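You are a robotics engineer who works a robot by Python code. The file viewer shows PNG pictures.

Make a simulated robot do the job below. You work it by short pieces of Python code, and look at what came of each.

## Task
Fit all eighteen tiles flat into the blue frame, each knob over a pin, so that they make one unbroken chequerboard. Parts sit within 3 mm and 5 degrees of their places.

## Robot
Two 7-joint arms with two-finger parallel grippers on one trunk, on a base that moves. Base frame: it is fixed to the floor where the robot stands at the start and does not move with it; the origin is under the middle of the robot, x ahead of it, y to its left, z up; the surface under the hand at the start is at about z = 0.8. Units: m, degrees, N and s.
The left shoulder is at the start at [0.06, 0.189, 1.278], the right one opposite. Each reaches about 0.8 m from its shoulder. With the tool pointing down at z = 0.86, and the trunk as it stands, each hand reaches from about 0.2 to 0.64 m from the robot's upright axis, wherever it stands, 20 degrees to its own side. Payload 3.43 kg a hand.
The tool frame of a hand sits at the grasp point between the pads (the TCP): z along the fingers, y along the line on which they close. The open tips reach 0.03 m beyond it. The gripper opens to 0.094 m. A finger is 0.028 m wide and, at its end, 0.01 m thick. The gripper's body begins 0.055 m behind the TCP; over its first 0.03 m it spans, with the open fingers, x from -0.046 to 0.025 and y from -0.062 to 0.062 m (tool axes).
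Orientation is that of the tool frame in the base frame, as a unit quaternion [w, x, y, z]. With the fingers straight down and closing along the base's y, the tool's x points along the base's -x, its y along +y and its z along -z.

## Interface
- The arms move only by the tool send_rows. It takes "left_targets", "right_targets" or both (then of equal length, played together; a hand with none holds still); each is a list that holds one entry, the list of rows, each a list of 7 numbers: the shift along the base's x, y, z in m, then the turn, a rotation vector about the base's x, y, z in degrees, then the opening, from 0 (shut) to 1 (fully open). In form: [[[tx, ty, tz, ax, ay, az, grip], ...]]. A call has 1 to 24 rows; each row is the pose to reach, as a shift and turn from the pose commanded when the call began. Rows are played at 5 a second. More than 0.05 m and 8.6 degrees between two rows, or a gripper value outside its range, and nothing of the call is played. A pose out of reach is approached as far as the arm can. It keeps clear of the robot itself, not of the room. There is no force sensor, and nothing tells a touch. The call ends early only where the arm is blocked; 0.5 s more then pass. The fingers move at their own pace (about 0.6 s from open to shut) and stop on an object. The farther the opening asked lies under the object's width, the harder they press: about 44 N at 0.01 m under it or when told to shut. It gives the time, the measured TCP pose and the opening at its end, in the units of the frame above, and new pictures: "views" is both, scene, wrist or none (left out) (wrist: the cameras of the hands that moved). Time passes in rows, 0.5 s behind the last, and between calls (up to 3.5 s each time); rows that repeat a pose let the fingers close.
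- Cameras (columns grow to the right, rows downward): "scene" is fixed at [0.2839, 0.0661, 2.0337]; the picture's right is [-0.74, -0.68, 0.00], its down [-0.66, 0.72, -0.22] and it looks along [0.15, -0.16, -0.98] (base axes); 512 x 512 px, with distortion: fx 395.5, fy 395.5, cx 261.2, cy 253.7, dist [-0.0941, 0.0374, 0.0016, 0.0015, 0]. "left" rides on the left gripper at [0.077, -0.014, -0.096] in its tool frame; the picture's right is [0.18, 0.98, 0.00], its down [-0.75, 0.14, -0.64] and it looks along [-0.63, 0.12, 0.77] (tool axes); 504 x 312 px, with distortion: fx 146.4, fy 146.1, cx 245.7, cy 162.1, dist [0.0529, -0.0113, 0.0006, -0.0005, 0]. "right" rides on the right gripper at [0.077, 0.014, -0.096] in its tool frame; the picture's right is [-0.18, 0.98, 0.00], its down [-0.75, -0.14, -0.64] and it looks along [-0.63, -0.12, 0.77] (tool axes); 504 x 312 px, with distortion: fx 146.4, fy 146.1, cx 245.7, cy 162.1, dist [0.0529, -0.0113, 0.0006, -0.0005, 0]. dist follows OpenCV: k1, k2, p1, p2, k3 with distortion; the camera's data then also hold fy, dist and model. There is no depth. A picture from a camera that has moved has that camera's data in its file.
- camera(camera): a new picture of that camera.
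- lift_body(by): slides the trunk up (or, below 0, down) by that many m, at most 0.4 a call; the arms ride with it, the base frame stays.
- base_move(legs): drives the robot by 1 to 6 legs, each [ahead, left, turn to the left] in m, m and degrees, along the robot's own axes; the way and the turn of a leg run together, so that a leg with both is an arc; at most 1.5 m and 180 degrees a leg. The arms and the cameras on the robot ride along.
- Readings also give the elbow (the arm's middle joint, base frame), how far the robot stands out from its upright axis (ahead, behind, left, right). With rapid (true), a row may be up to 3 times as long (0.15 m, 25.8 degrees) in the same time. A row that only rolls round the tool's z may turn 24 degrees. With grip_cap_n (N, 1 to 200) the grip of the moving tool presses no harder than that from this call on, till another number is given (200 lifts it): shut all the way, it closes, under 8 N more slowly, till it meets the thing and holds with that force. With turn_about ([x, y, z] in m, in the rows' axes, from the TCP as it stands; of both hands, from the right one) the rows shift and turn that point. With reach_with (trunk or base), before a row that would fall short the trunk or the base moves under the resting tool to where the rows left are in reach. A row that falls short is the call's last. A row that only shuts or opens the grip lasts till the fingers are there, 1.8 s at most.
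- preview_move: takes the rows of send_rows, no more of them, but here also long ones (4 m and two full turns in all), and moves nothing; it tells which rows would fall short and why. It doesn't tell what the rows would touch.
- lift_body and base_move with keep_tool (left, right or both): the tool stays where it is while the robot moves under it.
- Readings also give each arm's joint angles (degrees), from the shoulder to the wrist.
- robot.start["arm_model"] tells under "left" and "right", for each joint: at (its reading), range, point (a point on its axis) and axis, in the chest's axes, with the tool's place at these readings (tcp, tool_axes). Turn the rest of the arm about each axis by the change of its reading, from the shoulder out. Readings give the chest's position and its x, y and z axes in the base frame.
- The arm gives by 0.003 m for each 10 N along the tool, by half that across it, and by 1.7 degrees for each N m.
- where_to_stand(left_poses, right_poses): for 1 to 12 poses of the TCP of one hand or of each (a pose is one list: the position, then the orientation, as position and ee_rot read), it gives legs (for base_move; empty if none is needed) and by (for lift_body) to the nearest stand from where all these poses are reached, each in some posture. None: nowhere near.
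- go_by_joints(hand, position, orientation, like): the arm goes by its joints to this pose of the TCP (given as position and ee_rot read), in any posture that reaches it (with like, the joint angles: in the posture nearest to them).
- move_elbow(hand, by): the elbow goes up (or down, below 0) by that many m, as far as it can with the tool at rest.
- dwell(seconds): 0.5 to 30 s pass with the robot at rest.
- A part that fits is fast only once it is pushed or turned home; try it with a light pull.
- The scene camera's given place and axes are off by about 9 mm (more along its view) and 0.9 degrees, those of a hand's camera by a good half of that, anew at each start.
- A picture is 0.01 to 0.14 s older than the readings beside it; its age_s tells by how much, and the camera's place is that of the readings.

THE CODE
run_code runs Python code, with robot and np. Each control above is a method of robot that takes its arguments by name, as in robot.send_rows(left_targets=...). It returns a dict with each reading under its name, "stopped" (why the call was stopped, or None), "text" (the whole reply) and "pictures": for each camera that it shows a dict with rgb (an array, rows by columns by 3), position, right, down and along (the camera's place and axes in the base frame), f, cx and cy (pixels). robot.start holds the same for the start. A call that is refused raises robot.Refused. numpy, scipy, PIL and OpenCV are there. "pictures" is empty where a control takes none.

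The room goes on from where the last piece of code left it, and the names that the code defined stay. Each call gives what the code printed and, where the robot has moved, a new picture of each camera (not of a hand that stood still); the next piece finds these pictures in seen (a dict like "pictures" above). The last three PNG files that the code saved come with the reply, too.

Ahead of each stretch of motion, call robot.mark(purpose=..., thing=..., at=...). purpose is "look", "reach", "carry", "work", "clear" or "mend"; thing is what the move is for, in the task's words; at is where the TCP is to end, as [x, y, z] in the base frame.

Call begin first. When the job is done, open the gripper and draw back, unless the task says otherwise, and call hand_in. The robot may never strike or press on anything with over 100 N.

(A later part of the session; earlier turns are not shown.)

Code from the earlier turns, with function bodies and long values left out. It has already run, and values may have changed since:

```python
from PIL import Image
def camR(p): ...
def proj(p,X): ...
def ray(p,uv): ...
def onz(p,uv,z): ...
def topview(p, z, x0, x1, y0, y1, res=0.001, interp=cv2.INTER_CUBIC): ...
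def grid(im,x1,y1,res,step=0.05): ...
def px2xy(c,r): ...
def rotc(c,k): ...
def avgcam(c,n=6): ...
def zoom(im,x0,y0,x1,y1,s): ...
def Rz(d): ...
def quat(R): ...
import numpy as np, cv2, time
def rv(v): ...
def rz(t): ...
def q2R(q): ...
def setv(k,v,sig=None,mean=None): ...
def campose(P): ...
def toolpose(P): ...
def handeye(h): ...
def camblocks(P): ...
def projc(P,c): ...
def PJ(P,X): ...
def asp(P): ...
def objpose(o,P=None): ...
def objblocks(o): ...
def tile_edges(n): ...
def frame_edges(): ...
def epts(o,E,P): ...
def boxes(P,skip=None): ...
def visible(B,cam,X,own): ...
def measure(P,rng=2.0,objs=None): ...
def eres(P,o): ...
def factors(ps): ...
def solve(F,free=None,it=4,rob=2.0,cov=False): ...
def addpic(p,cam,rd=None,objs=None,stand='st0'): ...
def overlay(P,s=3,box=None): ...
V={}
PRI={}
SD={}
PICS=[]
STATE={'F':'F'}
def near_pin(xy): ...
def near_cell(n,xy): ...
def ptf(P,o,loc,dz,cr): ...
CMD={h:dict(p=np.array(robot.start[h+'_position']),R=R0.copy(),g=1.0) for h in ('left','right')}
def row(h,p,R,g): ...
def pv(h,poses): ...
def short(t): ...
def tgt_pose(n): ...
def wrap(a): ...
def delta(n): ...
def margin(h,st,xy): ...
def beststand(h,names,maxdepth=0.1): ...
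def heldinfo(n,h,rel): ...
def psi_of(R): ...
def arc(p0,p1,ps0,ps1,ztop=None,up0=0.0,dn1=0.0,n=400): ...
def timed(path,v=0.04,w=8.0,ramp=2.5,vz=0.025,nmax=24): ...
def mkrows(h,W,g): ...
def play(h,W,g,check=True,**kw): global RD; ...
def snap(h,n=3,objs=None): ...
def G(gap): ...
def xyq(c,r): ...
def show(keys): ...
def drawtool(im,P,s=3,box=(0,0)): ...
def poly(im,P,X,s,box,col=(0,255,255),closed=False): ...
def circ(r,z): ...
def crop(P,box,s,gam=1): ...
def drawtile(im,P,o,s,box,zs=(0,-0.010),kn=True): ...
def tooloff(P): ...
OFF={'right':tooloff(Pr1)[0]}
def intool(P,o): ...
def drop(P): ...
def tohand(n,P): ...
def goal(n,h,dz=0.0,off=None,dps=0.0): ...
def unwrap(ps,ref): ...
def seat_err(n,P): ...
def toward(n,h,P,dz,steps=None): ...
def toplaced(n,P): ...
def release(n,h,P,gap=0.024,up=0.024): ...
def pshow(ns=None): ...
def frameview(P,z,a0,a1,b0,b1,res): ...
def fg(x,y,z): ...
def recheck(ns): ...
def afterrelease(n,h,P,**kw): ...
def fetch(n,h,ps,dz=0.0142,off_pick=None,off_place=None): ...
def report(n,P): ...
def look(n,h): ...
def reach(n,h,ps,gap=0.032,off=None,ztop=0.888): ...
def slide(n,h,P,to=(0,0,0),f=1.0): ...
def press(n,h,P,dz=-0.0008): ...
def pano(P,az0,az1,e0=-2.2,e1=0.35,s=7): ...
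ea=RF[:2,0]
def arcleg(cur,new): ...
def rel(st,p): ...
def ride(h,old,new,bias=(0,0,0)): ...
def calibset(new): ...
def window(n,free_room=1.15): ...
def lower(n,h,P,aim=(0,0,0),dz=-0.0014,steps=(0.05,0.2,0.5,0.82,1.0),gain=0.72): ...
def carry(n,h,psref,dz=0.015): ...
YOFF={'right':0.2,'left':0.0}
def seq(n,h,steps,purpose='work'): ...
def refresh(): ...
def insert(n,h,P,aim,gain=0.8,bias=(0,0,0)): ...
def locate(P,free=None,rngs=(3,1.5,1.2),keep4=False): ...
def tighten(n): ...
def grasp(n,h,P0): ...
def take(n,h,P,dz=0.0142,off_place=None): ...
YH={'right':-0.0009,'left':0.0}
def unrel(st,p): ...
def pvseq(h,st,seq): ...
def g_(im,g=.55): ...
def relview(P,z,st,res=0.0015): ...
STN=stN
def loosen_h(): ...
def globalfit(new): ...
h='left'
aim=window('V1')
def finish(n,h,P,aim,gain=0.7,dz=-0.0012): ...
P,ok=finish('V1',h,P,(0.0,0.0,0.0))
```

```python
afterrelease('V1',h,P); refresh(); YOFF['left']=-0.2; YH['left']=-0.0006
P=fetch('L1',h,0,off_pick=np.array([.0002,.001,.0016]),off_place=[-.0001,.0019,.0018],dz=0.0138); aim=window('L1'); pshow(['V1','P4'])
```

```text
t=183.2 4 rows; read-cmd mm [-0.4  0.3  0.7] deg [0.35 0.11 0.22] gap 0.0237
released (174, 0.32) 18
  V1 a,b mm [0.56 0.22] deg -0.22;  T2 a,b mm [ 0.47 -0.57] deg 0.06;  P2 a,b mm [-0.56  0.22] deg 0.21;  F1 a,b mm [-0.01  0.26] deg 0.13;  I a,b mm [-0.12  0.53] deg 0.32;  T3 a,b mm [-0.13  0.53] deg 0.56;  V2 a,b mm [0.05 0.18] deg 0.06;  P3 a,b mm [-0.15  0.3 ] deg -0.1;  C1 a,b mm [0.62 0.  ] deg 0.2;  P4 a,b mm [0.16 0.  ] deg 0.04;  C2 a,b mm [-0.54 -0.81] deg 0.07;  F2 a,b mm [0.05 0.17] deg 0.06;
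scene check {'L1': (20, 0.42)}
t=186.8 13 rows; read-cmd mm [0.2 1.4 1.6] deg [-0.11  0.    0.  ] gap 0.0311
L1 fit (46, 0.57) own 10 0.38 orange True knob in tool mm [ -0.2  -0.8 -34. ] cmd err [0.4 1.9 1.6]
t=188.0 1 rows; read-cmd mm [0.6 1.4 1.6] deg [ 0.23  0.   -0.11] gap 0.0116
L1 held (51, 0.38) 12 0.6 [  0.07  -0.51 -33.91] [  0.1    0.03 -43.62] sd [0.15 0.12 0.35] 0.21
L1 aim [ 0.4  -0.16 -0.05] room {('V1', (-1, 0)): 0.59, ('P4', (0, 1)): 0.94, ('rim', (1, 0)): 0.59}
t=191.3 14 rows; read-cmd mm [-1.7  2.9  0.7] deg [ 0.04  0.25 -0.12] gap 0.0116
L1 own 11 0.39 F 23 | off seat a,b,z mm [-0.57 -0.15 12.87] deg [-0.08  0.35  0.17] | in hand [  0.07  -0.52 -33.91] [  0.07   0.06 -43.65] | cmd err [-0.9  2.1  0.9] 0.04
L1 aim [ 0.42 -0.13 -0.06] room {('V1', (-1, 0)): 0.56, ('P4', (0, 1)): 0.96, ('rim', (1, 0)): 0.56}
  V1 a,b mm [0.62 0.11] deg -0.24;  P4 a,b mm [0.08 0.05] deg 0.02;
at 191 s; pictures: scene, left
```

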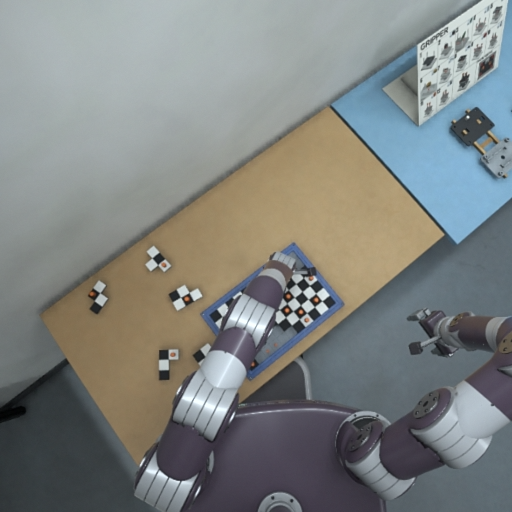

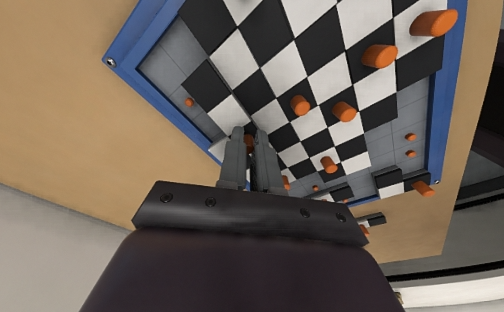

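```python
P=lower('L1',h,P,(0.75,-0.2,-0.1),dz=0.0088,steps=(0.1,0.55,1.0),gain=0.8)
P,ok=finish('L1',h,P,(-0.15,0.1,-0.1),gain=0.8); pshow(['V1','P4'])
```

```text
t=192.1 3 rows; read-cmd mm [-0.8  1.1  1.2] deg [0.04 0.25 0.09] gap 0.0116
L1 own 11 0.24 F 22 | off seat a,b,z mm [ 0.79 -0.49  8.85] deg [-0.09  0.36  0.2 ] | in hand [  0.08  -0.51 -33.9 ] [  0.08   0.05 -43.61] | cmd err [-0.6  1.8  0.9] 0.26
t=193.2 4 rows; read-cmd mm [-1.6  0.9  1.6] deg [ 0.08  0.14 -0.13] gap 0.0116
L1 own 11 0.17 F 23 | off seat a,b,z mm [-0.2  -0.46 -0.12] deg [-0.06  0.17 -0.25] | in hand [  0.09  -0.52 -33.89] [  0.07   0.04 -43.59] | cmd err [-1.1  1.4  2. ] 0.03
  V1 a,b mm [0.27 0.14] deg -0.34;  P4 a,b mm [0.2 0.1] deg 0.05;
at 193 s; pictures: scene, left
```

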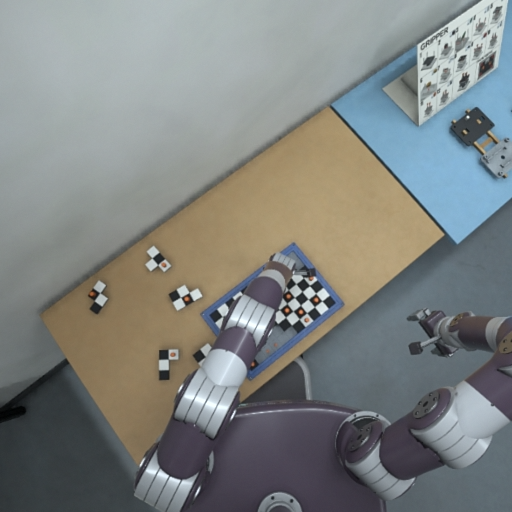

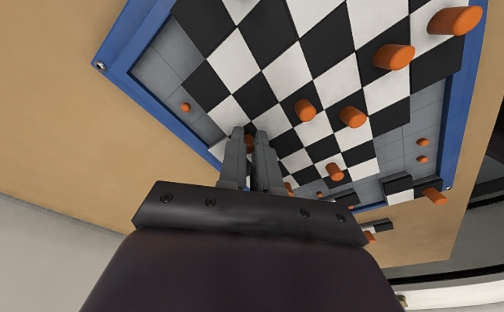

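```python
afterrelease('L1',h,P); refresh(); YOFF['left']=0.0
P=fetch('L3',h,32,off_pick=np.array([-.0002,.0012,.002]),off_place=[-.0007,.0017,.0011],dz=0.0138); aim=window('L3'); pshow(['L1','T2'])
```

```text
t=194.7 4 rows; read-cmd mm [0.1 0.7 0.8] deg [ 0.08  0.14 -0.13] gap 0.0237
released (146, 0.2) 12
  V1 a,b mm [0.21 0.17] deg -0.35;  L1 a,b mm [-0.23 -0.45] deg -0.26;  T2 a,b mm [ 0.52 -0.51] deg 0.11;  P2 a,b mm [-0.47  0.24] deg 0.21;  F1 a,b mm [-0.1   0.26] deg -0.08;  I a,b mm [-0.12  0.54] deg 0.32;  T3 a,b mm [-0.14  0.41] deg 0.53;  V2 a,b mm [0.15 0.14] deg 0.07;  P3 a,b mm [-0.15  0.3 ] deg -0.1;  C1 a,b mm [ 0.63 -0.05] deg 0.19;  P4 a,b mm [0.1  0.09] deg 0.02;  C2 a,b mm [-0.45 -0.82] deg 0.23;  F2 a,b mm [0.13 0.13] deg -0.02;
scene check {'L3': (12, 0.2)}
t=198.0 13 rows; read-cmd mm [-0.1  0.5  2.5] deg [0.22 0.06 0.05] gap 0.0318
L3 fit (38, 0.63) own 9 0.48 orange True knob in tool mm [  0.6  -0.3 -34. ] cmd err [-0.8  1.   2. ]
t=199.1 1 rows; read-cmd mm [0.3 1.  2.4] deg [0.11 0.03 0.05] gap 0.0119
L3 held (42, 0.48) 13 0.6 [  0.86  -0.6  -33.58] [ -0.12   0.07 -41.93] sd [0.36 0.14 0.46] 0.21
L3 aim [ 0.29 -0.37  0.03] room {('rim', (1, 0)): 0.69, ('L1', (-1, 0)): 1.36, ('L1', (0, 1)): 0.51, ('rim', (0, -1)): 0.6, ('T2', (-1, 0)): 0.56}
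t=203.5 17 rows; read-cmd mm [1.3 3.1 1.7] deg [ 0.36 -0.06  0.01] gap 0.0119
L3 own 7 0.39 F 12 | off seat a,b,z mm [ 2.91 -0.91 14.95] deg [0.29 0.36 0.12] | in hand [  0.84  -0.6  -33.59] [ -0.12   0.07 -41.85] | cmd err [1.9 0.5 2.3] -0.0
L3 aim [ 0.26 -0.35  0.03] room {('rim', (1, 0)): 0.71, ('L1', (-1, 0)): 1.29, ('L1', (0, 1)): 0.52, ('rim', (0, -1)): 0.62, ('T2', (-1, 0)): 0.57}
  L1 a,b mm [-0.17 -0.38] deg -0.31;  T2 a,b mm [ 0.47 -0.41] deg 0.18;
at 204 s; pictures: scene, left
```

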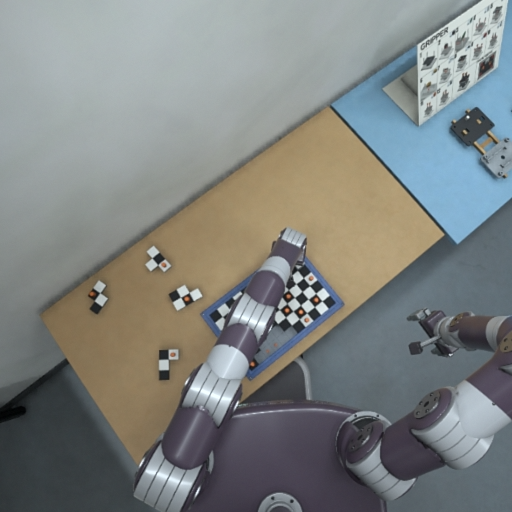

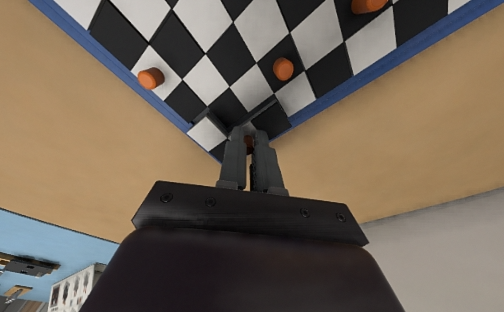

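```python
P=lower('L3',h,P,(0.6,-0.6,0),dz=0.008,steps=(0.15,0.6,1.0),gain=0.7)
```

```text
t=204.4 3 rows; read-cmd mm [-1.   1.3  2.4] deg [0.47 0.14 0.09] gap 0.0119
L3 own 8 0.36 F 11 | off seat a,b,z mm [-0.37 -0.12  7.71] deg [0.39 0.37 0.08] | in hand [  0.87  -0.58 -33.57] [ -0.1    0.08 -41.91] | cmd err [0.3 1.3 1.9] 0.11
at 204 s; pictures: scene, left
```

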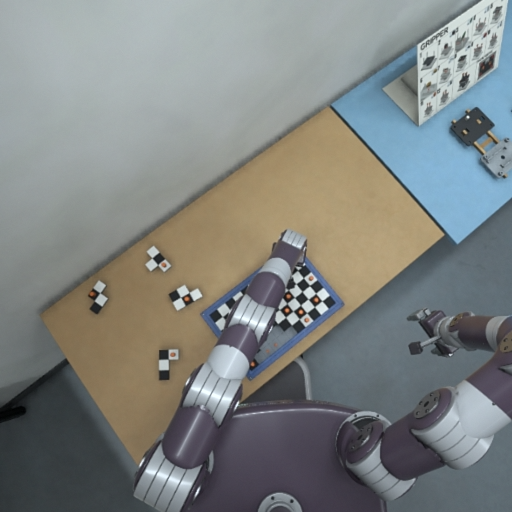

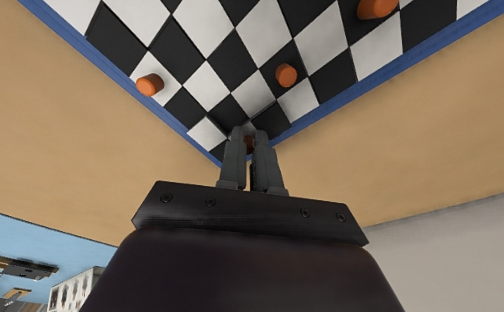

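```python
P,ok=finish('L3',h,P,(-0.2,-0.1,0),gain=0.5); pshow(['L1','T2'])
```

```text
t=205.4 4 rows; read-cmd mm [-0.8  2.3  2.2] deg [ 0.36 -0.07  0.13] gap 0.0119
L3 own 7 0.24 F 11 | off seat a,b,z mm [-0.09 -0.6  -0.21] deg [0.27 0.37 0.04] | in hand [  0.86  -0.61 -33.57] [ -0.14   0.05 -41.94] | cmd err [0.5 0.9 2.9] 0.13
  L1 a,b mm [-0.27 -0.34] deg -0.19;  T2 a,b mm [ 0.17 -0.39] deg 0.17;
at 205 s; pictures: scene, left
```

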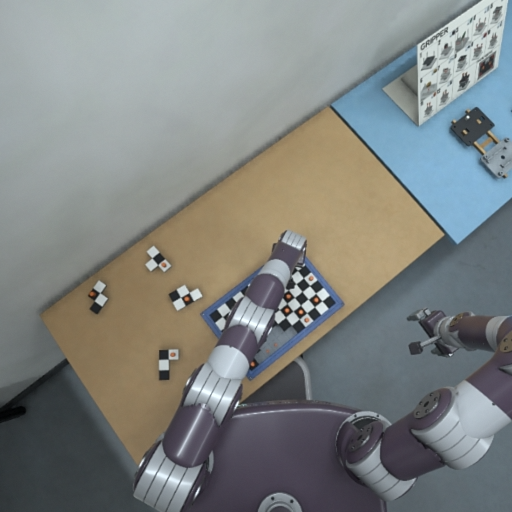

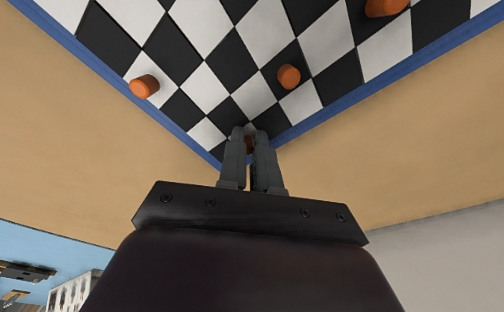

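```python
afterrelease('L3',h,P); refresh(); YOFF['left']=0.0
P=fetch('P1',h,-17,off_pick=np.array([-.0002,.001,.002]),off_place=[-.0001,.0012,.0018],dz=0.0138); aim=window('P1'); pshow(['P3','T3','C1','F2'])
```

```text
t=206.8 4 rows; read-cmd mm [0.4 1.4 0.3] deg [ 0.4  -0.22  0.13] gap 0.0237
released (84, 0.19) 9
  V1 a,b mm [0.16 0.3 ] deg -0.38;  L1 a,b mm [-0.34 -0.31] deg -0.22;  L3 a,b mm [-0.28 -0.54] deg -0.04;  T2 a,b mm [ 0.08 -0.39] deg 0.12;  P2 a,b mm [-0.51  0.25] deg 0.23;  F1 a,b mm [-0.1   0.26] deg -0.08;  I a,b mm [-0.12  0.54] deg 0.32;  T3 a,b mm [-0.16  0.57] deg 0.61;  V2 a,b mm [0.08 0.18] deg 0.06;  P3 a,b mm [-0.15  0.3 ] deg -0.1;  C1 a,b mm [ 0.63 -0.05] deg 0.19;  P4 a,b mm [0.14 0.15] deg 0.03;  C2 a,b mm [-0.45 -0.82] deg 0.23;  F2 a,b mm [0.13 0.13] deg -0.02;
scene check {'P1': (28, 0.21)}
t=210.3 13 rows; read-cmd mm [ 0.6  2.5 -0.2] deg [ 0.23 -0.03 -0.02] gap 0.0328
P1 fit (19, 0.36) own 8 0.26 orange True knob in tool mm [ -0.7  -1.6 -33.1] cmd err [0.9 2.2 1.2]
t=211.5 1 rows; read-cmd mm [-0.   2.3  1.4] deg [ 0.13  0.1  -0.14] gap 0.0118
P1 held (26, 0.36) 15 1.1 [ -0.45  -0.41 -33.66] [-0.2  -0.07 -0.2 ] sd [0.17 0.12 0.3 ] 0.21
P1 aim [-0.34  0.17  0.34] room {('C1', (0, 1)): 0.54, ('F2', (0, -1)): 0.57, ('P3', (1, 0)): 0.82, ('P3', (0, 1)): 0.64, ('T3', (1, 0)): 0.41, ('T3', (0, -1)): 0.51, ('F2', (-1, 0)): 0.41}
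t=215.1 15 rows; read-cmd mm [-1.6  2.3  2. ] deg [ 0.22 -0.26  0.16] gap 0.0118
P1 own 9 0.27 F 25 | off seat a,b,z mm [-2.51 -0.89 14.5 ] deg [0.29 0.13 0.42] | in hand [ -0.41  -0.42 -33.65] [-0.21 -0.07 -0.24] | cmd err [-2.5  0.3  2.5] 0.12
P1 aim [-0.3   0.14  0.19] room {('C1', (0, 1)): 0.58, ('F2', (0, -1)): 0.53, ('P3', (1, 0)): 0.76, ('P3', (0, 1)): 0.75, ('T3', (1, 0)): 0.41, ('T3', (0, -1)): 0.64, ('F2', (-1, 0)): 0.43}
  T3 a,b mm [-0.21  0.31] deg 0.55;  P3 a,b mm [-0.17  0.28] deg -0.16;  C1 a,b mm [ 0.61 -0.07] deg 0.17;  F2 a,b mm [0.12 0.27] deg 0.0;
at 215 s; pictures: scene, left
```

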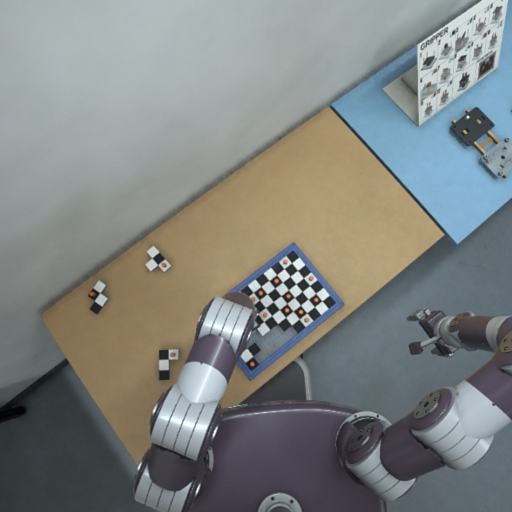

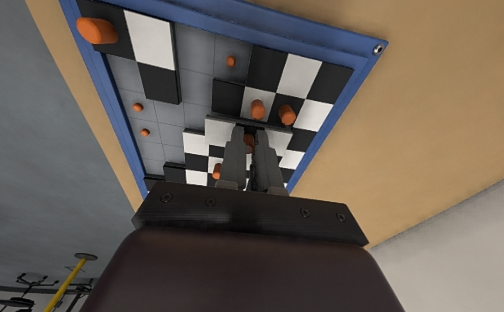

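```python
P=lower('P1',h,P,aim,dz=0.0124,steps=(0.4,1.0),gain=0.65)
```

```text
t=215.8 2 rows; read-cmd mm [-1.7  0.5  1.9] deg [ 0.4  -0.11  0.32] gap 0.0118
P1 own 9 0.22 F 23 | off seat a,b,z mm [ 0.12 -1.06 11.38] deg [0.4  0.2  0.48] | in hand [ -0.41  -0.4  -33.64] [-0.18 -0.07 -0.23] | cmd err [-1.4 -0.8  1.5] 0.32
at 216 s; pictures: scene, left
```

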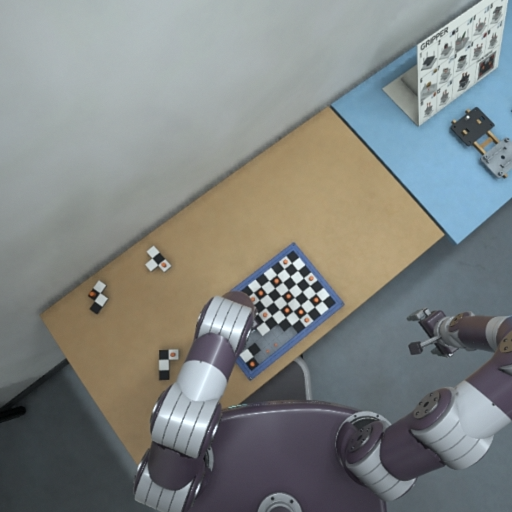

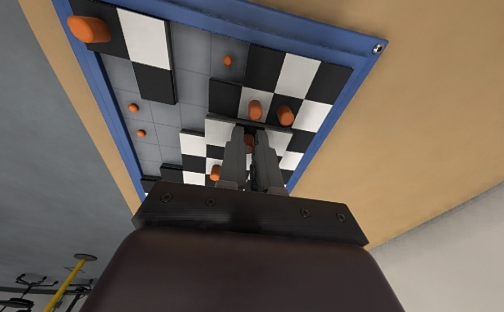

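```python
P=seq('P1',h,[(-0.15,0.6,-0.1,-0.12),(-0.3,1.1,-0.5,-0.25)]); pshow(['P3','T3','C1','F2'])
```

```text
t=216.8 2 rows; read-cmd mm [-1.1  0.3  1.3] deg [ 0.17  0.15 -0.08] gap 0.0118
P1 own 9 0.23 F 23 | off seat a,b,z mm [ 0.29  0.14 11.32] deg [ 0.07  0.38 -0.05] | in hand [ -0.41  -0.4  -33.63] [-0.18 -0.07 -0.24] | cmd err [-0.8 -0.6  1.9] 0.05
  T3 a,b mm [-0.12  0.56] deg 0.59;  P3 a,b mm [-0.16  0.33] deg -0.16;  C1 a,b mm [ 0.65 -0.1 ] deg 0.32;  F2 a,b mm [0.12 0.15] deg -0.1;
at 217 s; pictures: scene
```

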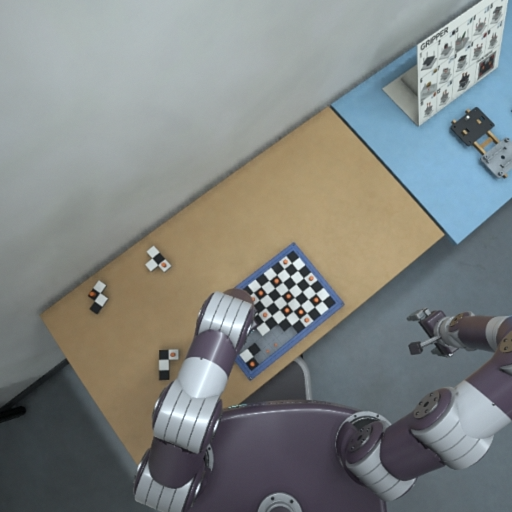

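```python
P=seq('P1',h,[(-0.4,0,0,0.08),(-0.75,0,-0.4,0.15),(-0.85,0.05,-1.2,0.15),(-0.8,0.1,-2.6,0.15)]); pshow(['P3','T3','C1','F2'])
```

```text
t=217.8 4 rows; read-cmd mm [-0.6  1.8  3.6] deg [-0.25 -0.06  0.09] gap 0.0118
P1 own 9 0.27 F 23 | off seat a,b,z mm [-1.2  -0.27 10.23] deg [-0.27  0.21  0.03] | in hand [ -0.4   -0.39 -33.62] [-0.19 -0.08 -0.21] | cmd err [-1.6 -0.7  3.4] -0.05
  T3 a,b mm [-0.18  0.48] deg 0.59;  P3 a,b mm [-0.19  0.32] deg -0.2;  C1 a,b mm [ 0.63 -0.15] deg 0.52;  F2 a,b mm [-0.02  0.16] deg -0.07;
at 218 s; pictures: scene
```

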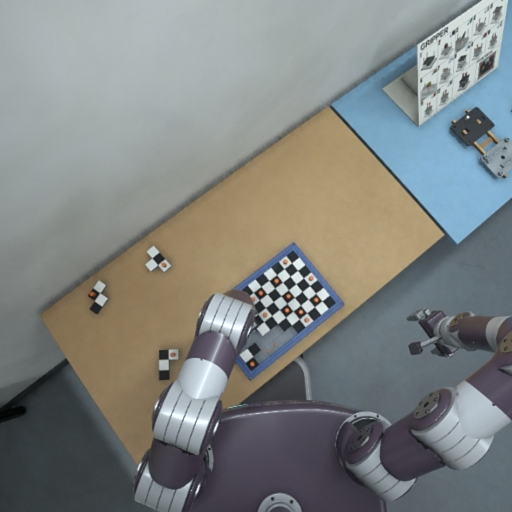

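```python
P=seq('P1',h,[(0.35,0.15,0,0),(0.7,0.3,0,0.03),(1.0,0.45,-0.3,0.06),(1.0,0.5,-1.2,0.06)]); pshow(['P3','T3','C1','F2'])
```

```text
t=219.0 4 rows; read-cmd mm [-1.1  0.9  0.2] deg [ 0.16 -0.01 -0.22] gap 0.0118
P1 own 9 0.3 F 21 | off seat a,b,z mm [ 0.62 -0.69  7.5 ] deg [ 0.06  0.33 -0.01] | in hand [ -0.38  -0.42 -33.63] [-0.21 -0.08 -0.22] | cmd err [-0.9 -1.9  1.9] -0.14
  T3 a,b mm [0.1  0.15] deg 0.42;  P3 a,b mm [-0.08  0.34] deg 0.04;  C1 a,b mm [0.56 0.24] deg 0.27;  F2 a,b mm [0.04 0.2 ] deg -0.04;
at 219 s; pictures: scene
```

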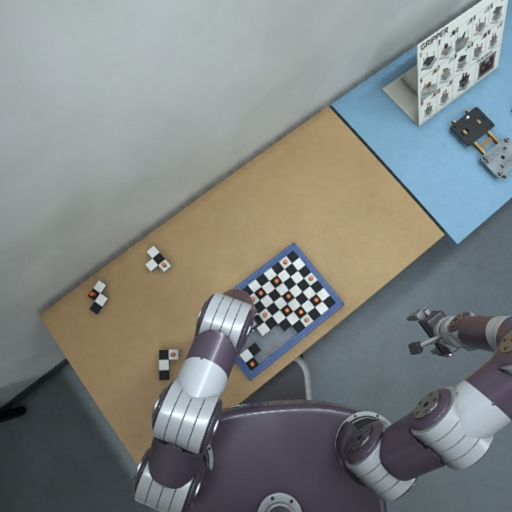

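```python
P,ok=finish('P1',h,P,(0.3,0.0,0),gain=0.9); pshow(['P3','T3','C1','F2'])
```

```text
t=220.1 4 rows; read-cmd mm [0.6 0.7 0.7] deg [ 0.16 -0.01 -0.22] gap 0.0118
P1 own 7 0.23 F 22 | off seat a,b,z mm [ 0.42  0.35 -0.43] deg [0.23 0.33 0.07] | in hand [ -0.43  -0.38 -33.63] [-0.19 -0.08 -0.15] | cmd err [-0.8 -1.7  2.6] -0.14
  T3 a,b mm [0.09 0.09] deg 0.4;  P3 a,b mm [0.01 0.27] deg 0.04;  C1 a,b mm [0.56 0.17] deg 0.21;  F2 a,b mm [-0.02  0.13] deg -0.02;
at 220 s; pictures: scene, left
```

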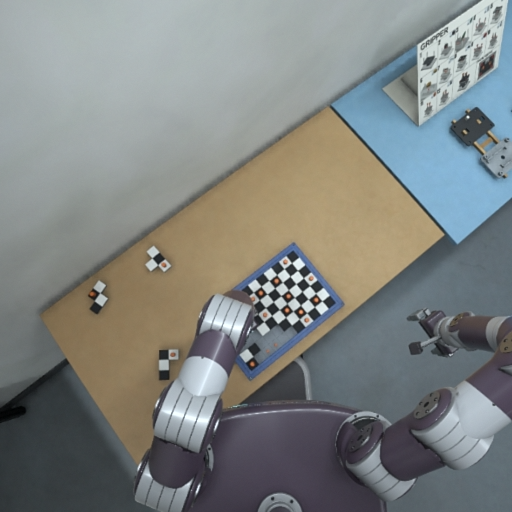

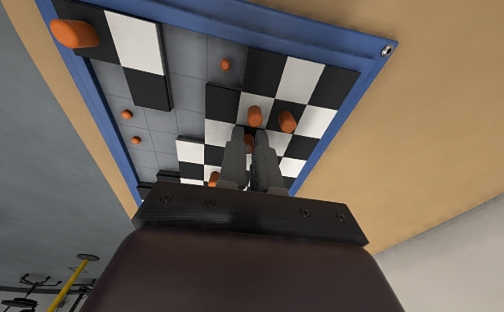

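```python
afterrelease('P1',h,P); refresh(); YH['left']=-0.0005
P=fetch('L2',h,-50,off_pick=np.array([-.0004,.0008,.0018]),off_place=[-.0007,0.0,.0018],dz=0.0142); aim=window('L2'); pshow(['C2','P1','C1','F2'])
```

```text
t=221.5 4 rows; read-cmd mm [0.4 3.1 0.7] deg [ 0.07 -0.09 -0.22] gap 0.0234
released (89, 0.32) 8
  V1 a,b mm [0.16 0.3 ] deg -0.38;  L1 a,b mm [-0.34 -0.31] deg -0.22;  P1 a,b mm [0.32 0.29] deg -0.17;  L3 a,b mm [-0.28 -0.54] deg -0.04;  T2 a,b mm [ 0.08 -0.39] deg 0.12;  P2 a,b mm [-0.51  0.25] deg 0.23;  F1 a,b mm [0.02 0.28] deg -0.16;  I a,b mm [-0.12  0.54] deg 0.32;  T3 a,b mm [0.11 0.17] deg 0.42;  V2 a,b mm [0.08 0.18] deg 0.06;  P3 a,b mm [0.01 0.26] deg -0.0;  C1 a,b mm [0.56 0.15] deg -0.0;  P4 a,b mm [0.13 0.15] deg 0.03;  C2 a,b mm [-0.55 -0.68] deg 0.21;  F2 a,b mm [-0.    0.09] deg -0.1;
scene check {'L2': (22, 0.48)}
t=224.0 11 rows; read-cmd mm [-1.2  1.6  0.7] deg [ 0.05  0.1  -0.05] gap 0.0318
L2 fit (67, 0.58) own 11 0.42 orange True knob in tool mm [  0.2   0.3 -34.1] cmd err [-0.6  0.7  1.9]
t=225.2 1 rows; read-cmd mm [0.4 1.8 0.4] deg [ 0.1   0.21 -0.05] gap 0.0113
L2 held (68, 0.49) 12 0.6 [ -0.45  -0.59 -33.74] [ 0.2  -0.1  94.59] sd [0.15 0.18 0.4 ] 0.2
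L2 aim [ 0.01  0.17 -0.01] room {('C1', (1, 0)): 1.35, ('rim', (0, 1)): 0.82, ('C1', (0, -1)): 0.82, ('C2', (-1, 0)): 1.18, ('P1', (1, 0)): 1.08, ('F2', (0, -1)): 0.81}
t=229.7 20 rows; read-cmd mm [-1.1  3.3  1.2] deg [0.09 0.07 0.1 ] gap 0.0113
L2 own 12 0.3 F 15 | off seat a,b,z mm [-2.09  3.39 14.16] deg [0.14 0.17 0.2 ] | in hand [ -0.45  -0.58 -33.73] [ 0.21 -0.1  94.57] | cmd err [-2.3  3.5  1.7] 0.23
L2 aim [-0.08  0.26  0.06] room {('C1', (1, 0)): 1.43, ('rim', (0, 1)): 0.73, ('C1', (0, -1)): 0.66, ('C2', (-1, 0)): 1.18, ('P1', (1, 0)): 1.07, ('F2', (0, -1)): 0.86}
  P1 a,b mm [0.26 0.47] deg 0.08;  C1 a,b mm [0.62 0.29] deg -0.12;  C2 a,b mm [-0.59 -0.64] deg 0.24;  F2 a,b mm [0.06 0.08] deg -0.09;
at 230 s; pictures: scene, left
```

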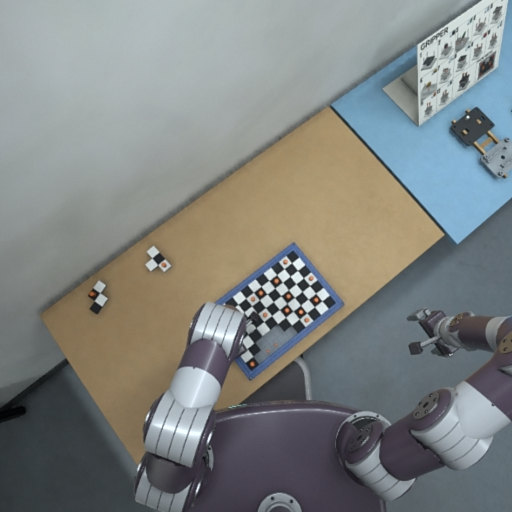

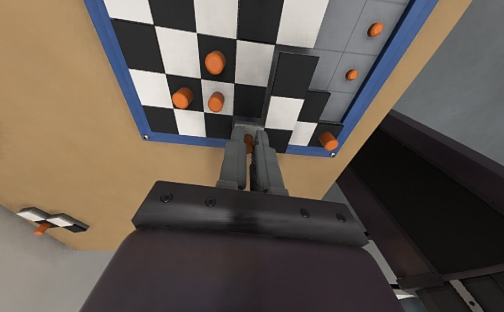

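```python
P=lower('L2',h,P,(0.1,0.7,0),dz=0.0085,steps=(0.05,0.3,0.7,1.0),gain=0.8)
```

```text
t=230.8 4 rows; read-cmd mm [-1.2  2.5  0.7] deg [0.09 0.07 0.26] gap 0.0113
L2 own 13 0.38 F 14 | off seat a,b,z mm [0.49 0.22 7.81] deg [0.16 0.17 0.14] | in hand [ -0.47  -0.58 -33.75] [ 0.22 -0.11 94.57] | cmd err [-1.6  2.4  1.1] 0.33
at 231 s; pictures: scene, left
```

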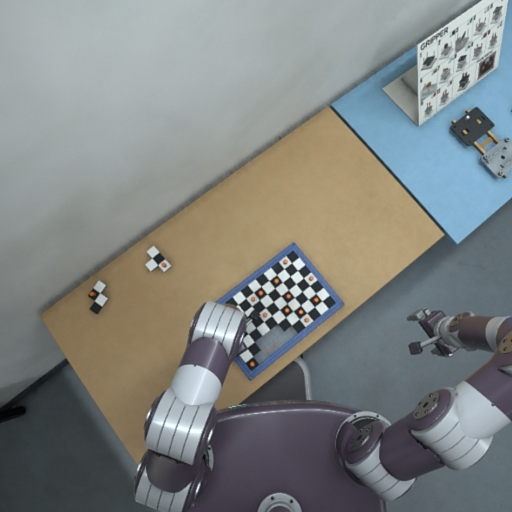

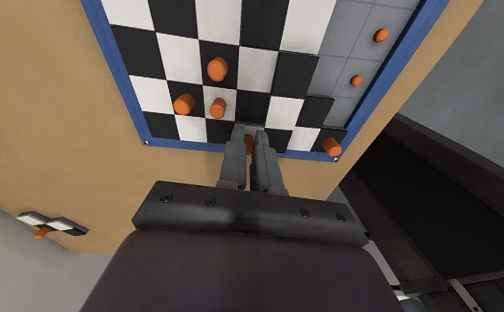

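```python
P,ok=finish('L2',h,P,(0.49,0.3,0),gain=0.5)
if ok:
    P=afterrelease('L2',h,P); refresh()
q=asp(P); Rt,pt=toolpose(P)
for uv in ((157,181),(345,204),(132,222),(368,244)):
    r_=Rt.T@ray(q,np.array(uv,float)); c_=Rt.T@(q['position']-pt); t=(0.025-c_[0])/r_[0]; print((c_+t*r_).round(3))
print('S depth',V['t:S'][:2]@ea)
```

```text
t=231.8 4 rows; read-cmd mm [0.4 1.  1. ] deg [-0.14  0.18  0.23] gap 0.0113
L2 own 11 0.37 F 15 | off seat a,b,z mm [ 0.68 -0.47 -0.22] deg [0.05 0.22 0.14] | in hand [ -0.47  -0.55 -33.73] [ 0.23 -0.11 94.6 ] | cmd err [-1.5  1.7  2. ] 0.37
t=233.2 4 rows; read-cmd mm [-0.5  0.1  1.2] deg [-0.07  0.09  0.07] gap 0.0238
released (95, 0.34) 14
  V1 a,b mm [0.16 0.3 ] deg -0.38;  L1 a,b mm [-0.34 -0.31] deg -0.22;  P1 a,b mm [0.26 0.45] deg 0.07;  L2 a,b mm [ 0.62 -0.23] deg 0.24;  L3 a,b mm [-0.28 -0.54] deg -0.04;  T2 a,b mm [ 0.08 -0.39] deg 0.12;  P2 a,b mm [-0.51  0.25] deg 0.23;  F1 a,b mm [0.02 0.28] deg -0.16;  I a,b mm [-0.12  0.54] deg 0.32;  T3 a,b mm [0.25 0.04] deg 0.32;  V2 a,b mm [0.08 0.18] deg 0.06;  P3 a,b mm [0.08 0.37] deg 0.09;  C1 a,b mm [0.58 0.24] deg 0.06;  P4 a,b mm [0.13 0.15] deg 0.03;  C2 a,b mm [-0.58 -0.66] deg 0.08;  F2 a,b mm [ 0.07 -0.02] deg -0.02;
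[ 0.025 -0.047 -0.055]
[ 0.025  0.046 -0.056]
[ 0.025 -0.047 -0.074]
[ 0.025  0.045 -0.075]
S depth 0.6984495606696633
at 233 s; pictures: scene, left
```

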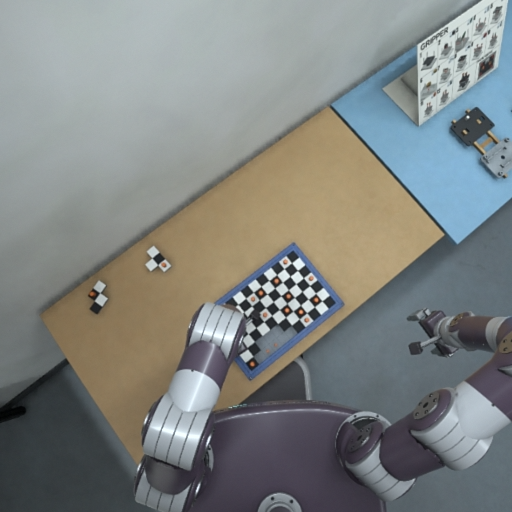

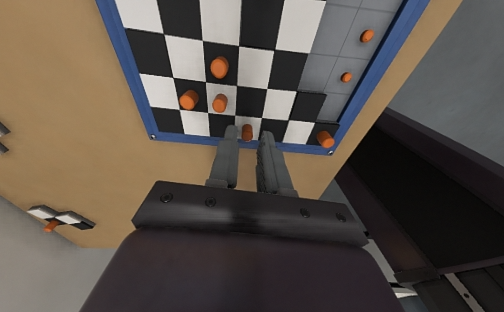

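```python
a=np.r_[V['t:S'][:2],.845]; b=np.r_[tgt_pose('S')[0][:2],.853]; up=[0,0,.06]; ps=74; d=delta('S')-360; print(d)
print(pvseq('left',STN,[(a+up,ps),(a,ps),(a+up,ps),((a+b)/2+up,ps+d/2),(b+up,ps+d),(b,ps+d)]))
recheck(['S']); P,ok=reach('S',h,ps,off=np.array([0.0,.001,.0012])); print(ok)
```

```text
-198.92589282910978
ok
scene check {'S': (22, 0.21)}
t=236.9 16 rows; read-cmd mm [-0.8  1.6  2.2] deg [0.09 0.07 0.15] gap 0.0345
S fit (11, 0.49) own 11 0.33 orange True knob in tool mm [ -1.9  -2.1 -33.9] cmd err [-1.5  3.4  1.1]
True
at 237 s; pictures: scene, left
```

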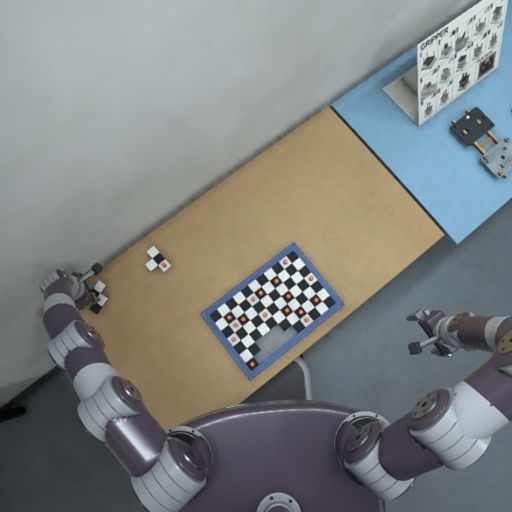

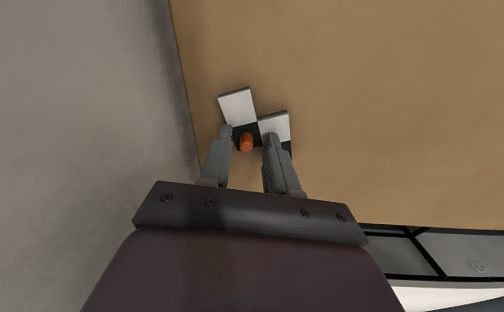

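```python
Pg=grasp('S',h,P); OFF[h]=np.array([-.0009,.0014,.0016]); YOFF[h]=0.1
carry('S',h,CMD[h]['psi']+d,dz=0.0142); P=look('S',h); aim=window('S'); pshow(['C2','L2','F2'])
```

```text
t=238.9 1 rows; read-cmd mm [-1.3  1.1  2.4] deg [-0.07  0.09  0.15] gap 0.0115
S held (16, 0.48) 16 0.4 [ -1.64  -0.61 -33.57] [  0.07  -0.03 -64.12] sd [0.14 0.1  0.3 ] 0.15
S aim [-0.28 -0.52  0.1 ] room {('rim', (-1, 0)): 0.64, ('C2', (1, 0)): 0.59, ('C2', (0, 1)): 0.64, ('L2', (1, 0)): 1.92, ('F2', (1, 0)): 1.08}
rapid 0.030887538471806437 9.929282159610466
t=244.7 24 rows; read-cmd mm [-1.7  1.1  1.7] deg [-0.1  -0.05  0.37] gap 0.0115
S own 11 0.26 F 11 | off seat a,b,z mm [-1.19 -2.16 14.78] deg [0.03 0.07 0.44] | in hand [ -1.64  -0.64 -33.59] [  0.06  -0.05 -64.02] | cmd err [-2.  -0.2  2.2] 0.34
S aim [-0.21 -0.41  0.09] room {('rim', (-1, 0)): 0.72, ('C2', (1, 0)): 0.69, ('C2', (0, 1)): 0.76, ('L2', (1, 0)): 1.9, ('F2', (1, 0)): 0.9}
  L2 a,b mm [ 0.68 -0.15] deg 0.24;  C2 a,b mm [-0.41 -0.45] deg 0.09;  F2 a,b mm [0.05 0.14] deg 0.17;
at 245 s; pictures: scene, left
```

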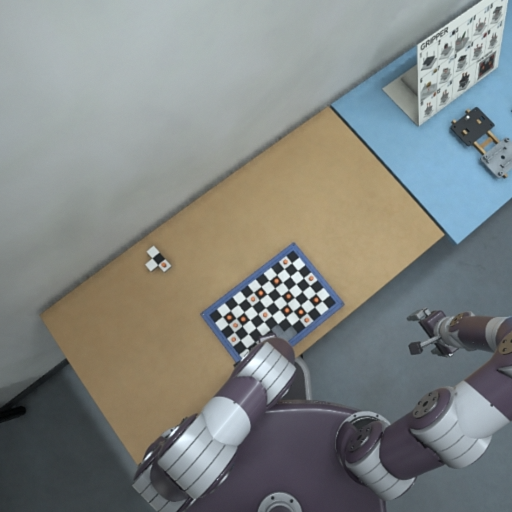

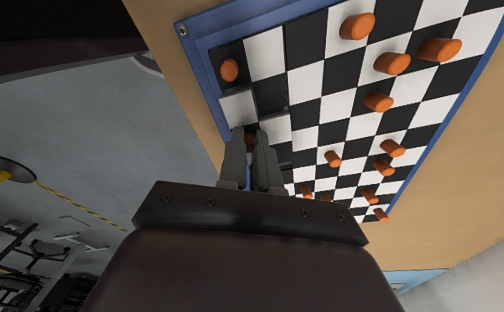

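```python
P=lower('S',h,P,(-0.8,-0.8,0.0),dz=0.0082,steps=(0.15,0.6,1.0),gain=0.6)
e,w=seat_err('S',P)
if e[2]<0.0102:
    P=lower('S',h,P,(0.15,0.55,0.0),dz=-0.0012,steps=(0.08,0.3,0.62,0.88,1.0),gain=0.8); pshow(['C2','L2','F2'])
```

```text
t=245.8 3 rows; read-cmd mm [-0.2  1.6  0.3] deg [0.26 0.   0.12] gap 0.0115
S own 12 0.17 F 10 | off seat a,b,z mm [-0.31 -1.4   7.33] deg [ 0.1   0.11 -0.05] | in hand [ -1.65  -0.61 -33.58] [  0.04  -0.04 -64.03] | cmd err [-1.4 -0.4  1.3] 0.12
t=246.9 5 rows; read-cmd mm [-1.5  2.3  3.1] deg [ 0.15 -0.05  0.08] gap 0.0115
S own 11 0.23 F 10 | off seat a,b,z mm [-0.16  0.32  0.14] deg [ 0.06  0.07 -0.03] | in hand [ -1.66  -0.58 -33.56] [  0.08  -0.04 -64.  ] | cmd err [-1.6 -0.1  2.6] 0.07
  L2 a,b mm [ 0.72 -0.27] deg 0.22;  C2 a,b mm [-0.39 -0.47] deg 0.08;  F2 a,b mm [0.14 0.04] deg 0.15;
at 247 s; pictures: scene, left
```

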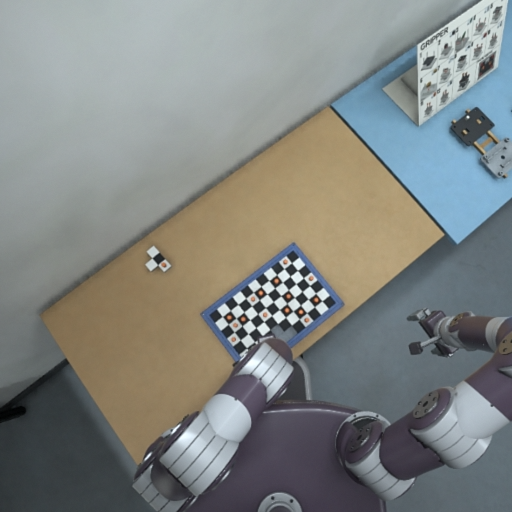

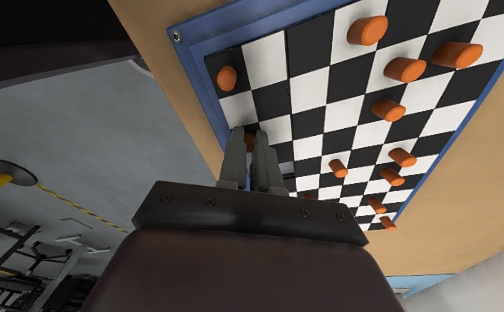

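```python
afterrelease('S',h,P); refresh()
P=fetch('T1',h,28,off_pick=np.array([-.0002,.0016,.0014]),off_place=[-.0012,.0006,.0016],dz=0.0142); aim=window('T1'); pshow(['S','I','F1','F2'])
```

```text
t=248.2 4 rows; read-cmd mm [1.3 1.5 0.9] deg [ 0.15 -0.05  0.08] gap 0.0238
released (139, 0.32) 14
  S a,b mm [-0.14  0.24] deg 0.1;  V1 a,b mm [0.22 0.25] deg -0.39;  L1 a,b mm [-0.36 -0.32] deg -0.21;  P1 a,b mm [0.21 0.45] deg -0.03;  L2 a,b mm [ 0.62 -0.23] deg 0.29;  L3 a,b mm [-0.28 -0.54] deg -0.04;  T2 a,b mm [ 0.08 -0.39] deg 0.12;  P2 a,b mm [-0.51  0.25] deg 0.23;  F1 a,b mm [-0.07  0.2 ] deg -0.06;  I a,b mm [-0.12  0.54] deg 0.32;  T3 a,b mm [0.09 0.1 ] deg 0.34;  V2 a,b mm [0.08 0.18] deg 0.06;  P3 a,b mm [0.   0.41] deg 0.12;  C1 a,b mm [0.65 0.19] deg 0.18;  P4 a,b mm [0.1  0.08] deg -0.03;  C2 a,b mm [-0.45 -0.49] deg 0.12;  F2 a,b mm [0.04 0.07] deg 0.2;
scene check {'T1': (22, 0.21)}
t=253.4 23 rows; read-cmd mm [1.1 1.2 1.3] deg [ 0.08  0.14 -0.12] gap 0.0316
T1 fit (8, 0.77) own 8 0.52 orange True knob in tool mm [ -0.8   0.1 -34. ] cmd err [0.7 2.  1.4]
t=254.6 1 rows; read-cmd mm [1.3 1.  0.9] deg [ 0.33  0.08 -0.23] gap 0.0118
T1 held (4, 0.15) 4 0.1 [ -0.17  -0.54 -33.99] [  0.02  -0.15 -32.73] sd [0.43 0.27 0.69] 0.32
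T1 aim [-0.14  0.37  0.02] room {('S', (1, 0)): 0.82, ('rim', (-1, 0)): 0.86, ('S', (0, 1)): 0.64, ('F1', (1, 0)): 0.85, ('I', (0, -1)): 0.55, ('F1', (0, -1)): 0.93}
t=258.5 17 rows; read-cmd mm [1.3 1.5 0.7] deg [ 0.22  0.13 -0.18] gap 0.0118
T1 own 2 0.01 F 7 | off seat a,b,z mm [ 1.79  0.58 13.79] deg [ 0.05  0.13 -0.17] | in hand [ -0.17  -0.54 -33.99] [  0.01  -0.15 -32.72] | cmd err [0.8 0.4 1.2] -0.09
T1 aim [-0.23  0.39  0.11] room {('S', (1, 0)): 0.7, ('rim', (-1, 0)): 0.74, ('S', (0, 1)): 0.67, ('F1', (1, 0)): 0.84, ('I', (0, -1)): 0.58, ('F1', (0, -1)): 0.96}
  S a,b mm [-0.41  0.27] deg 0.19;  F1 a,b mm [-0.07  0.2 ] deg -0.06;  I a,b mm [-0.12  0.54] deg 0.32;  F2 a,b mm [0.11 0.12] deg 0.18;
at 258 s; pictures: scene, left
```

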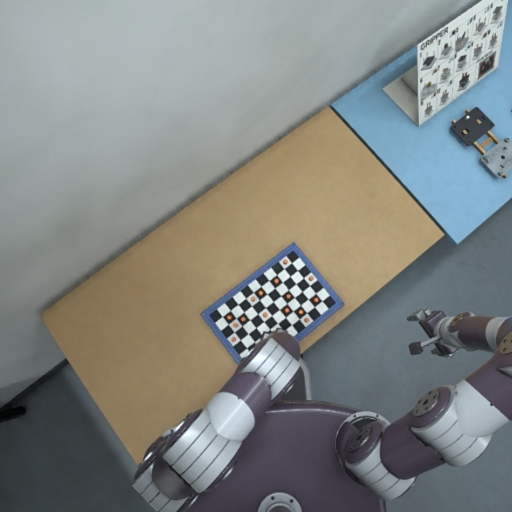

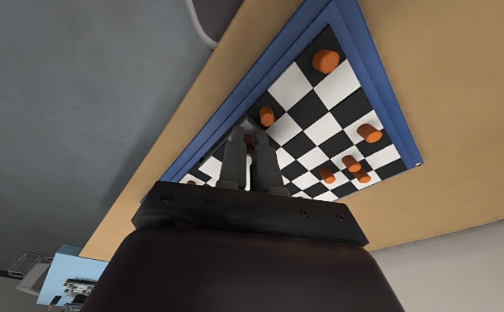

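```python
Pg=[q for q in PICS if 'h:T1' in q['objs']][0]; Pp=[q for q in PICS if 't:T1' in q['objs']][-1]
bx=(200,105,295,195)
a=drawtile(crop(Pp,bx,6,.6),Pp,'t:T1',6,bx,zs=(0,-0.011)); b=drawtile(crop(Pg,bx,6,.6),Pg,'h:T1',6,bx,zs=(0,-0.011)); c_=drawtile(crop(P,bx,6,.5),P,'h:T1',6,bx,zs=(0,-0.011))
Image.fromarray(np.hstack([a,b,c_])).save('b.png'); print(Pg['obs']['h:T1'][:,:5], eres(Pp,'t:T1'))
```

```text
[[ 1.81 -0.5   0.   -1.    1.  ]
 [ 2.19 -0.5   0.   -1.    1.  ]
 [-0.5  -0.19 -1.    0.    4.  ]
 [-0.19 -0.5   0.   -1.    4.  ]] [-0.5247 -0.6152  0.8824  0.4291 -0.0029  0.1091 -0.8267 -0.5137]
at 258 s; pictures: b.png
```

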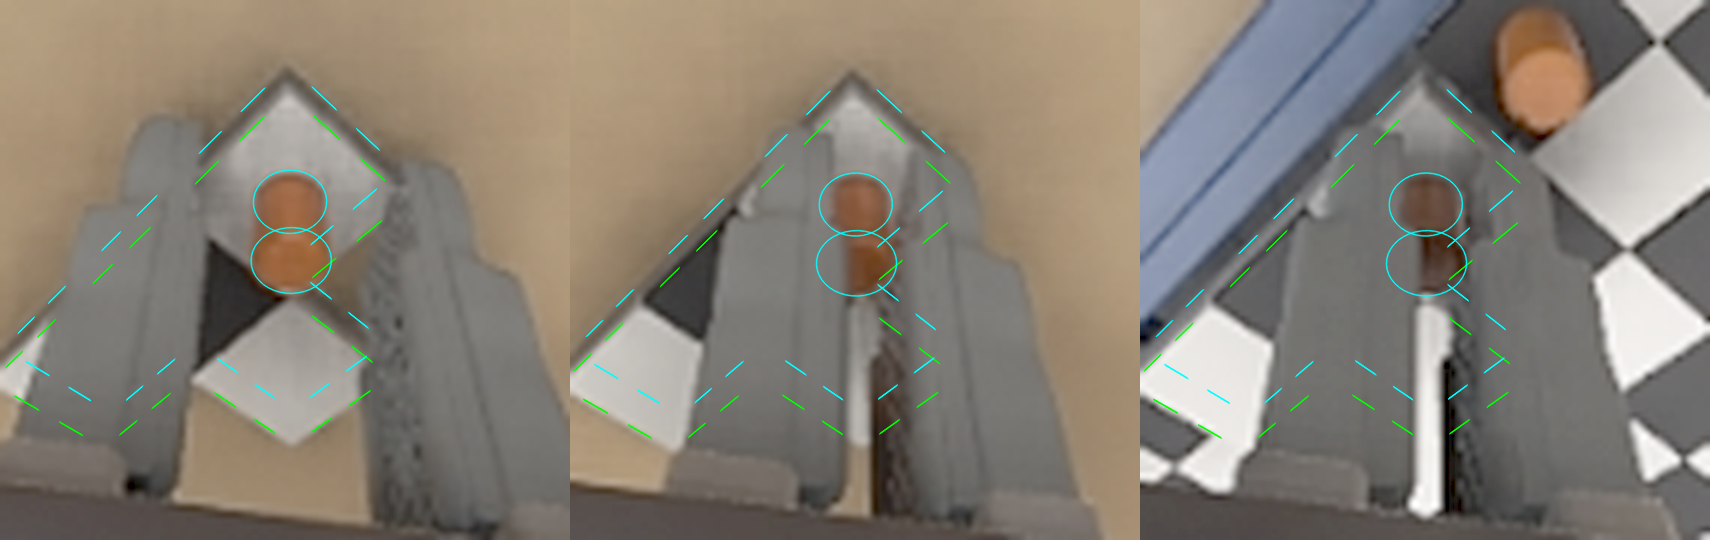

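```python
o='h:T1'; g0=Pg['gap']; Pg['gap']=0.2; measure(Pg,1.2,[o]); Pg['gap']=g0
O=Pg['obs'][o]; want=[(1.81,-.5,1),(2.19,-.5,1),(2.5,-.19,1),(2.5,.19,1),(1.5,-.19,0),(-.5,-.19,1),(-.5,-.19,4),(-.19,-.5,4),(1.19,-.5,4),(1.81,-.5,4),(2.19,-.5,4),(.81,-.5,4)]
m=np.array([any(abs(r[0]-w[0])<.01 and abs(r[1]-w[1])<.01 and r[4]==w[2] for w in want) for r in O]); Pg['obs'][o]=O[m]
PRI[o]=(V[o].copy(),np.array([.005,.005,.02,.001,.0003,.0005])); print(m.sum(),solve(factors([Pg]),free={o}),eres(Pg,o).round(1),(V[o][3:]*1e3).round(2),np.degrees(V[o][:3]).round(2),SD[o]); tighten('T1')
locate(P,[x for x in STATE.values() if x[0]=='p']); report('T1',P); aim=window('T1')
```

```text
9 (9, 0.25) [ 0.   0.1  0.3  1.1 -0.2  0.1 -2.5  0.4  0.1] [ -0.4   -0.51 -33.74] [ -0.07  -0.25 -32.75] [0.0047 0.0042 0.0046 0.0003 0.0002 0.0004]
T1 own 2 0.01 F 7 | off seat a,b,z mm [ 1.69  0.79 14.04] deg [-0.08  0.14 -0.19] | in hand [ -0.4   -0.51 -33.74] [ -0.07  -0.25 -32.75] | cmd err [0.8 0.4 1.2] -0.09
T1 aim [-0.23  0.39  0.11] room {('S', (1, 0)): 0.7, ('rim', (-1, 0)): 0.74, ('S', (0, 1)): 0.67, ('F1', (1, 0)): 0.84, ('I', (0, -1)): 0.58, ('F1', (0, -1)): 0.96}
at 258 s; pictures: none, as the robot has not moved
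```

```python
P=lower('T1',h,P,(-0.65,0.45,0.1),dz=0.0088,steps=(0.05,0.3,0.7,1.0),gain=0.72); pshow(['S','F2'])
```

```text
t=259.6 4 rows; read-cmd mm [-0.   1.8  1.7] deg [ 0.22  0.13 -0.39] gap 0.0118
T1 own 2 0.02 F 6 | off seat a,b,z mm [-0.63 -0.16  9.23] deg [-0.11  0.18 -0.19] | in hand [ -0.4   -0.51 -33.74] [ -0.07  -0.25 -32.74] | cmd err [ 0.1 -0.2  1.6] -0.31
  S a,b mm [-0.43  0.34] deg 0.17;  F2 a,b mm [0.08 0.14] deg 0.17;
at 260 s; pictures: scene, left
```

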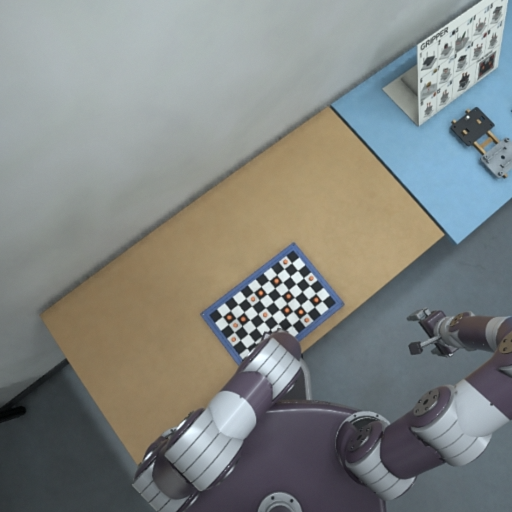

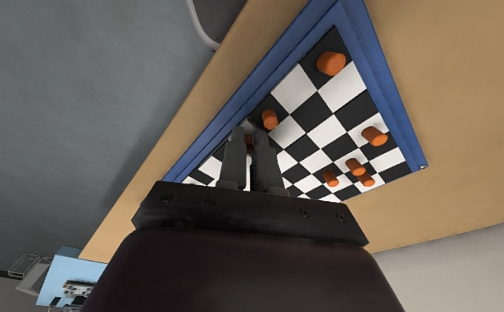

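```python
P=lower('T1',h,P,(0.0,0.15,0.1),dz=-0.0012,steps=(0.1,0.3,0.6,0.88,1.0),gain=0.85); pshow(['S','F2'])
```

```text
t=260.9 5 rows; read-cmd mm [0.4 1.4 0.3] deg [ 0.03 -0.16 -0.07] gap 0.0118
T1 own 2 0.06 F 6 | off seat a,b,z mm [ 0.45  0.09 -0.5 ] deg [-0.12 -0.08  0.34] | in hand [ -0.4   -0.51 -33.74] [ -0.07  -0.26 -32.72] | cmd err [ 0.5 -0.3  2.3] -0.04
  S a,b mm [-0.26  0.27] deg 0.14;  F2 a,b mm [0.04 0.17] deg 0.17;
at 261 s; pictures: scene, left
```

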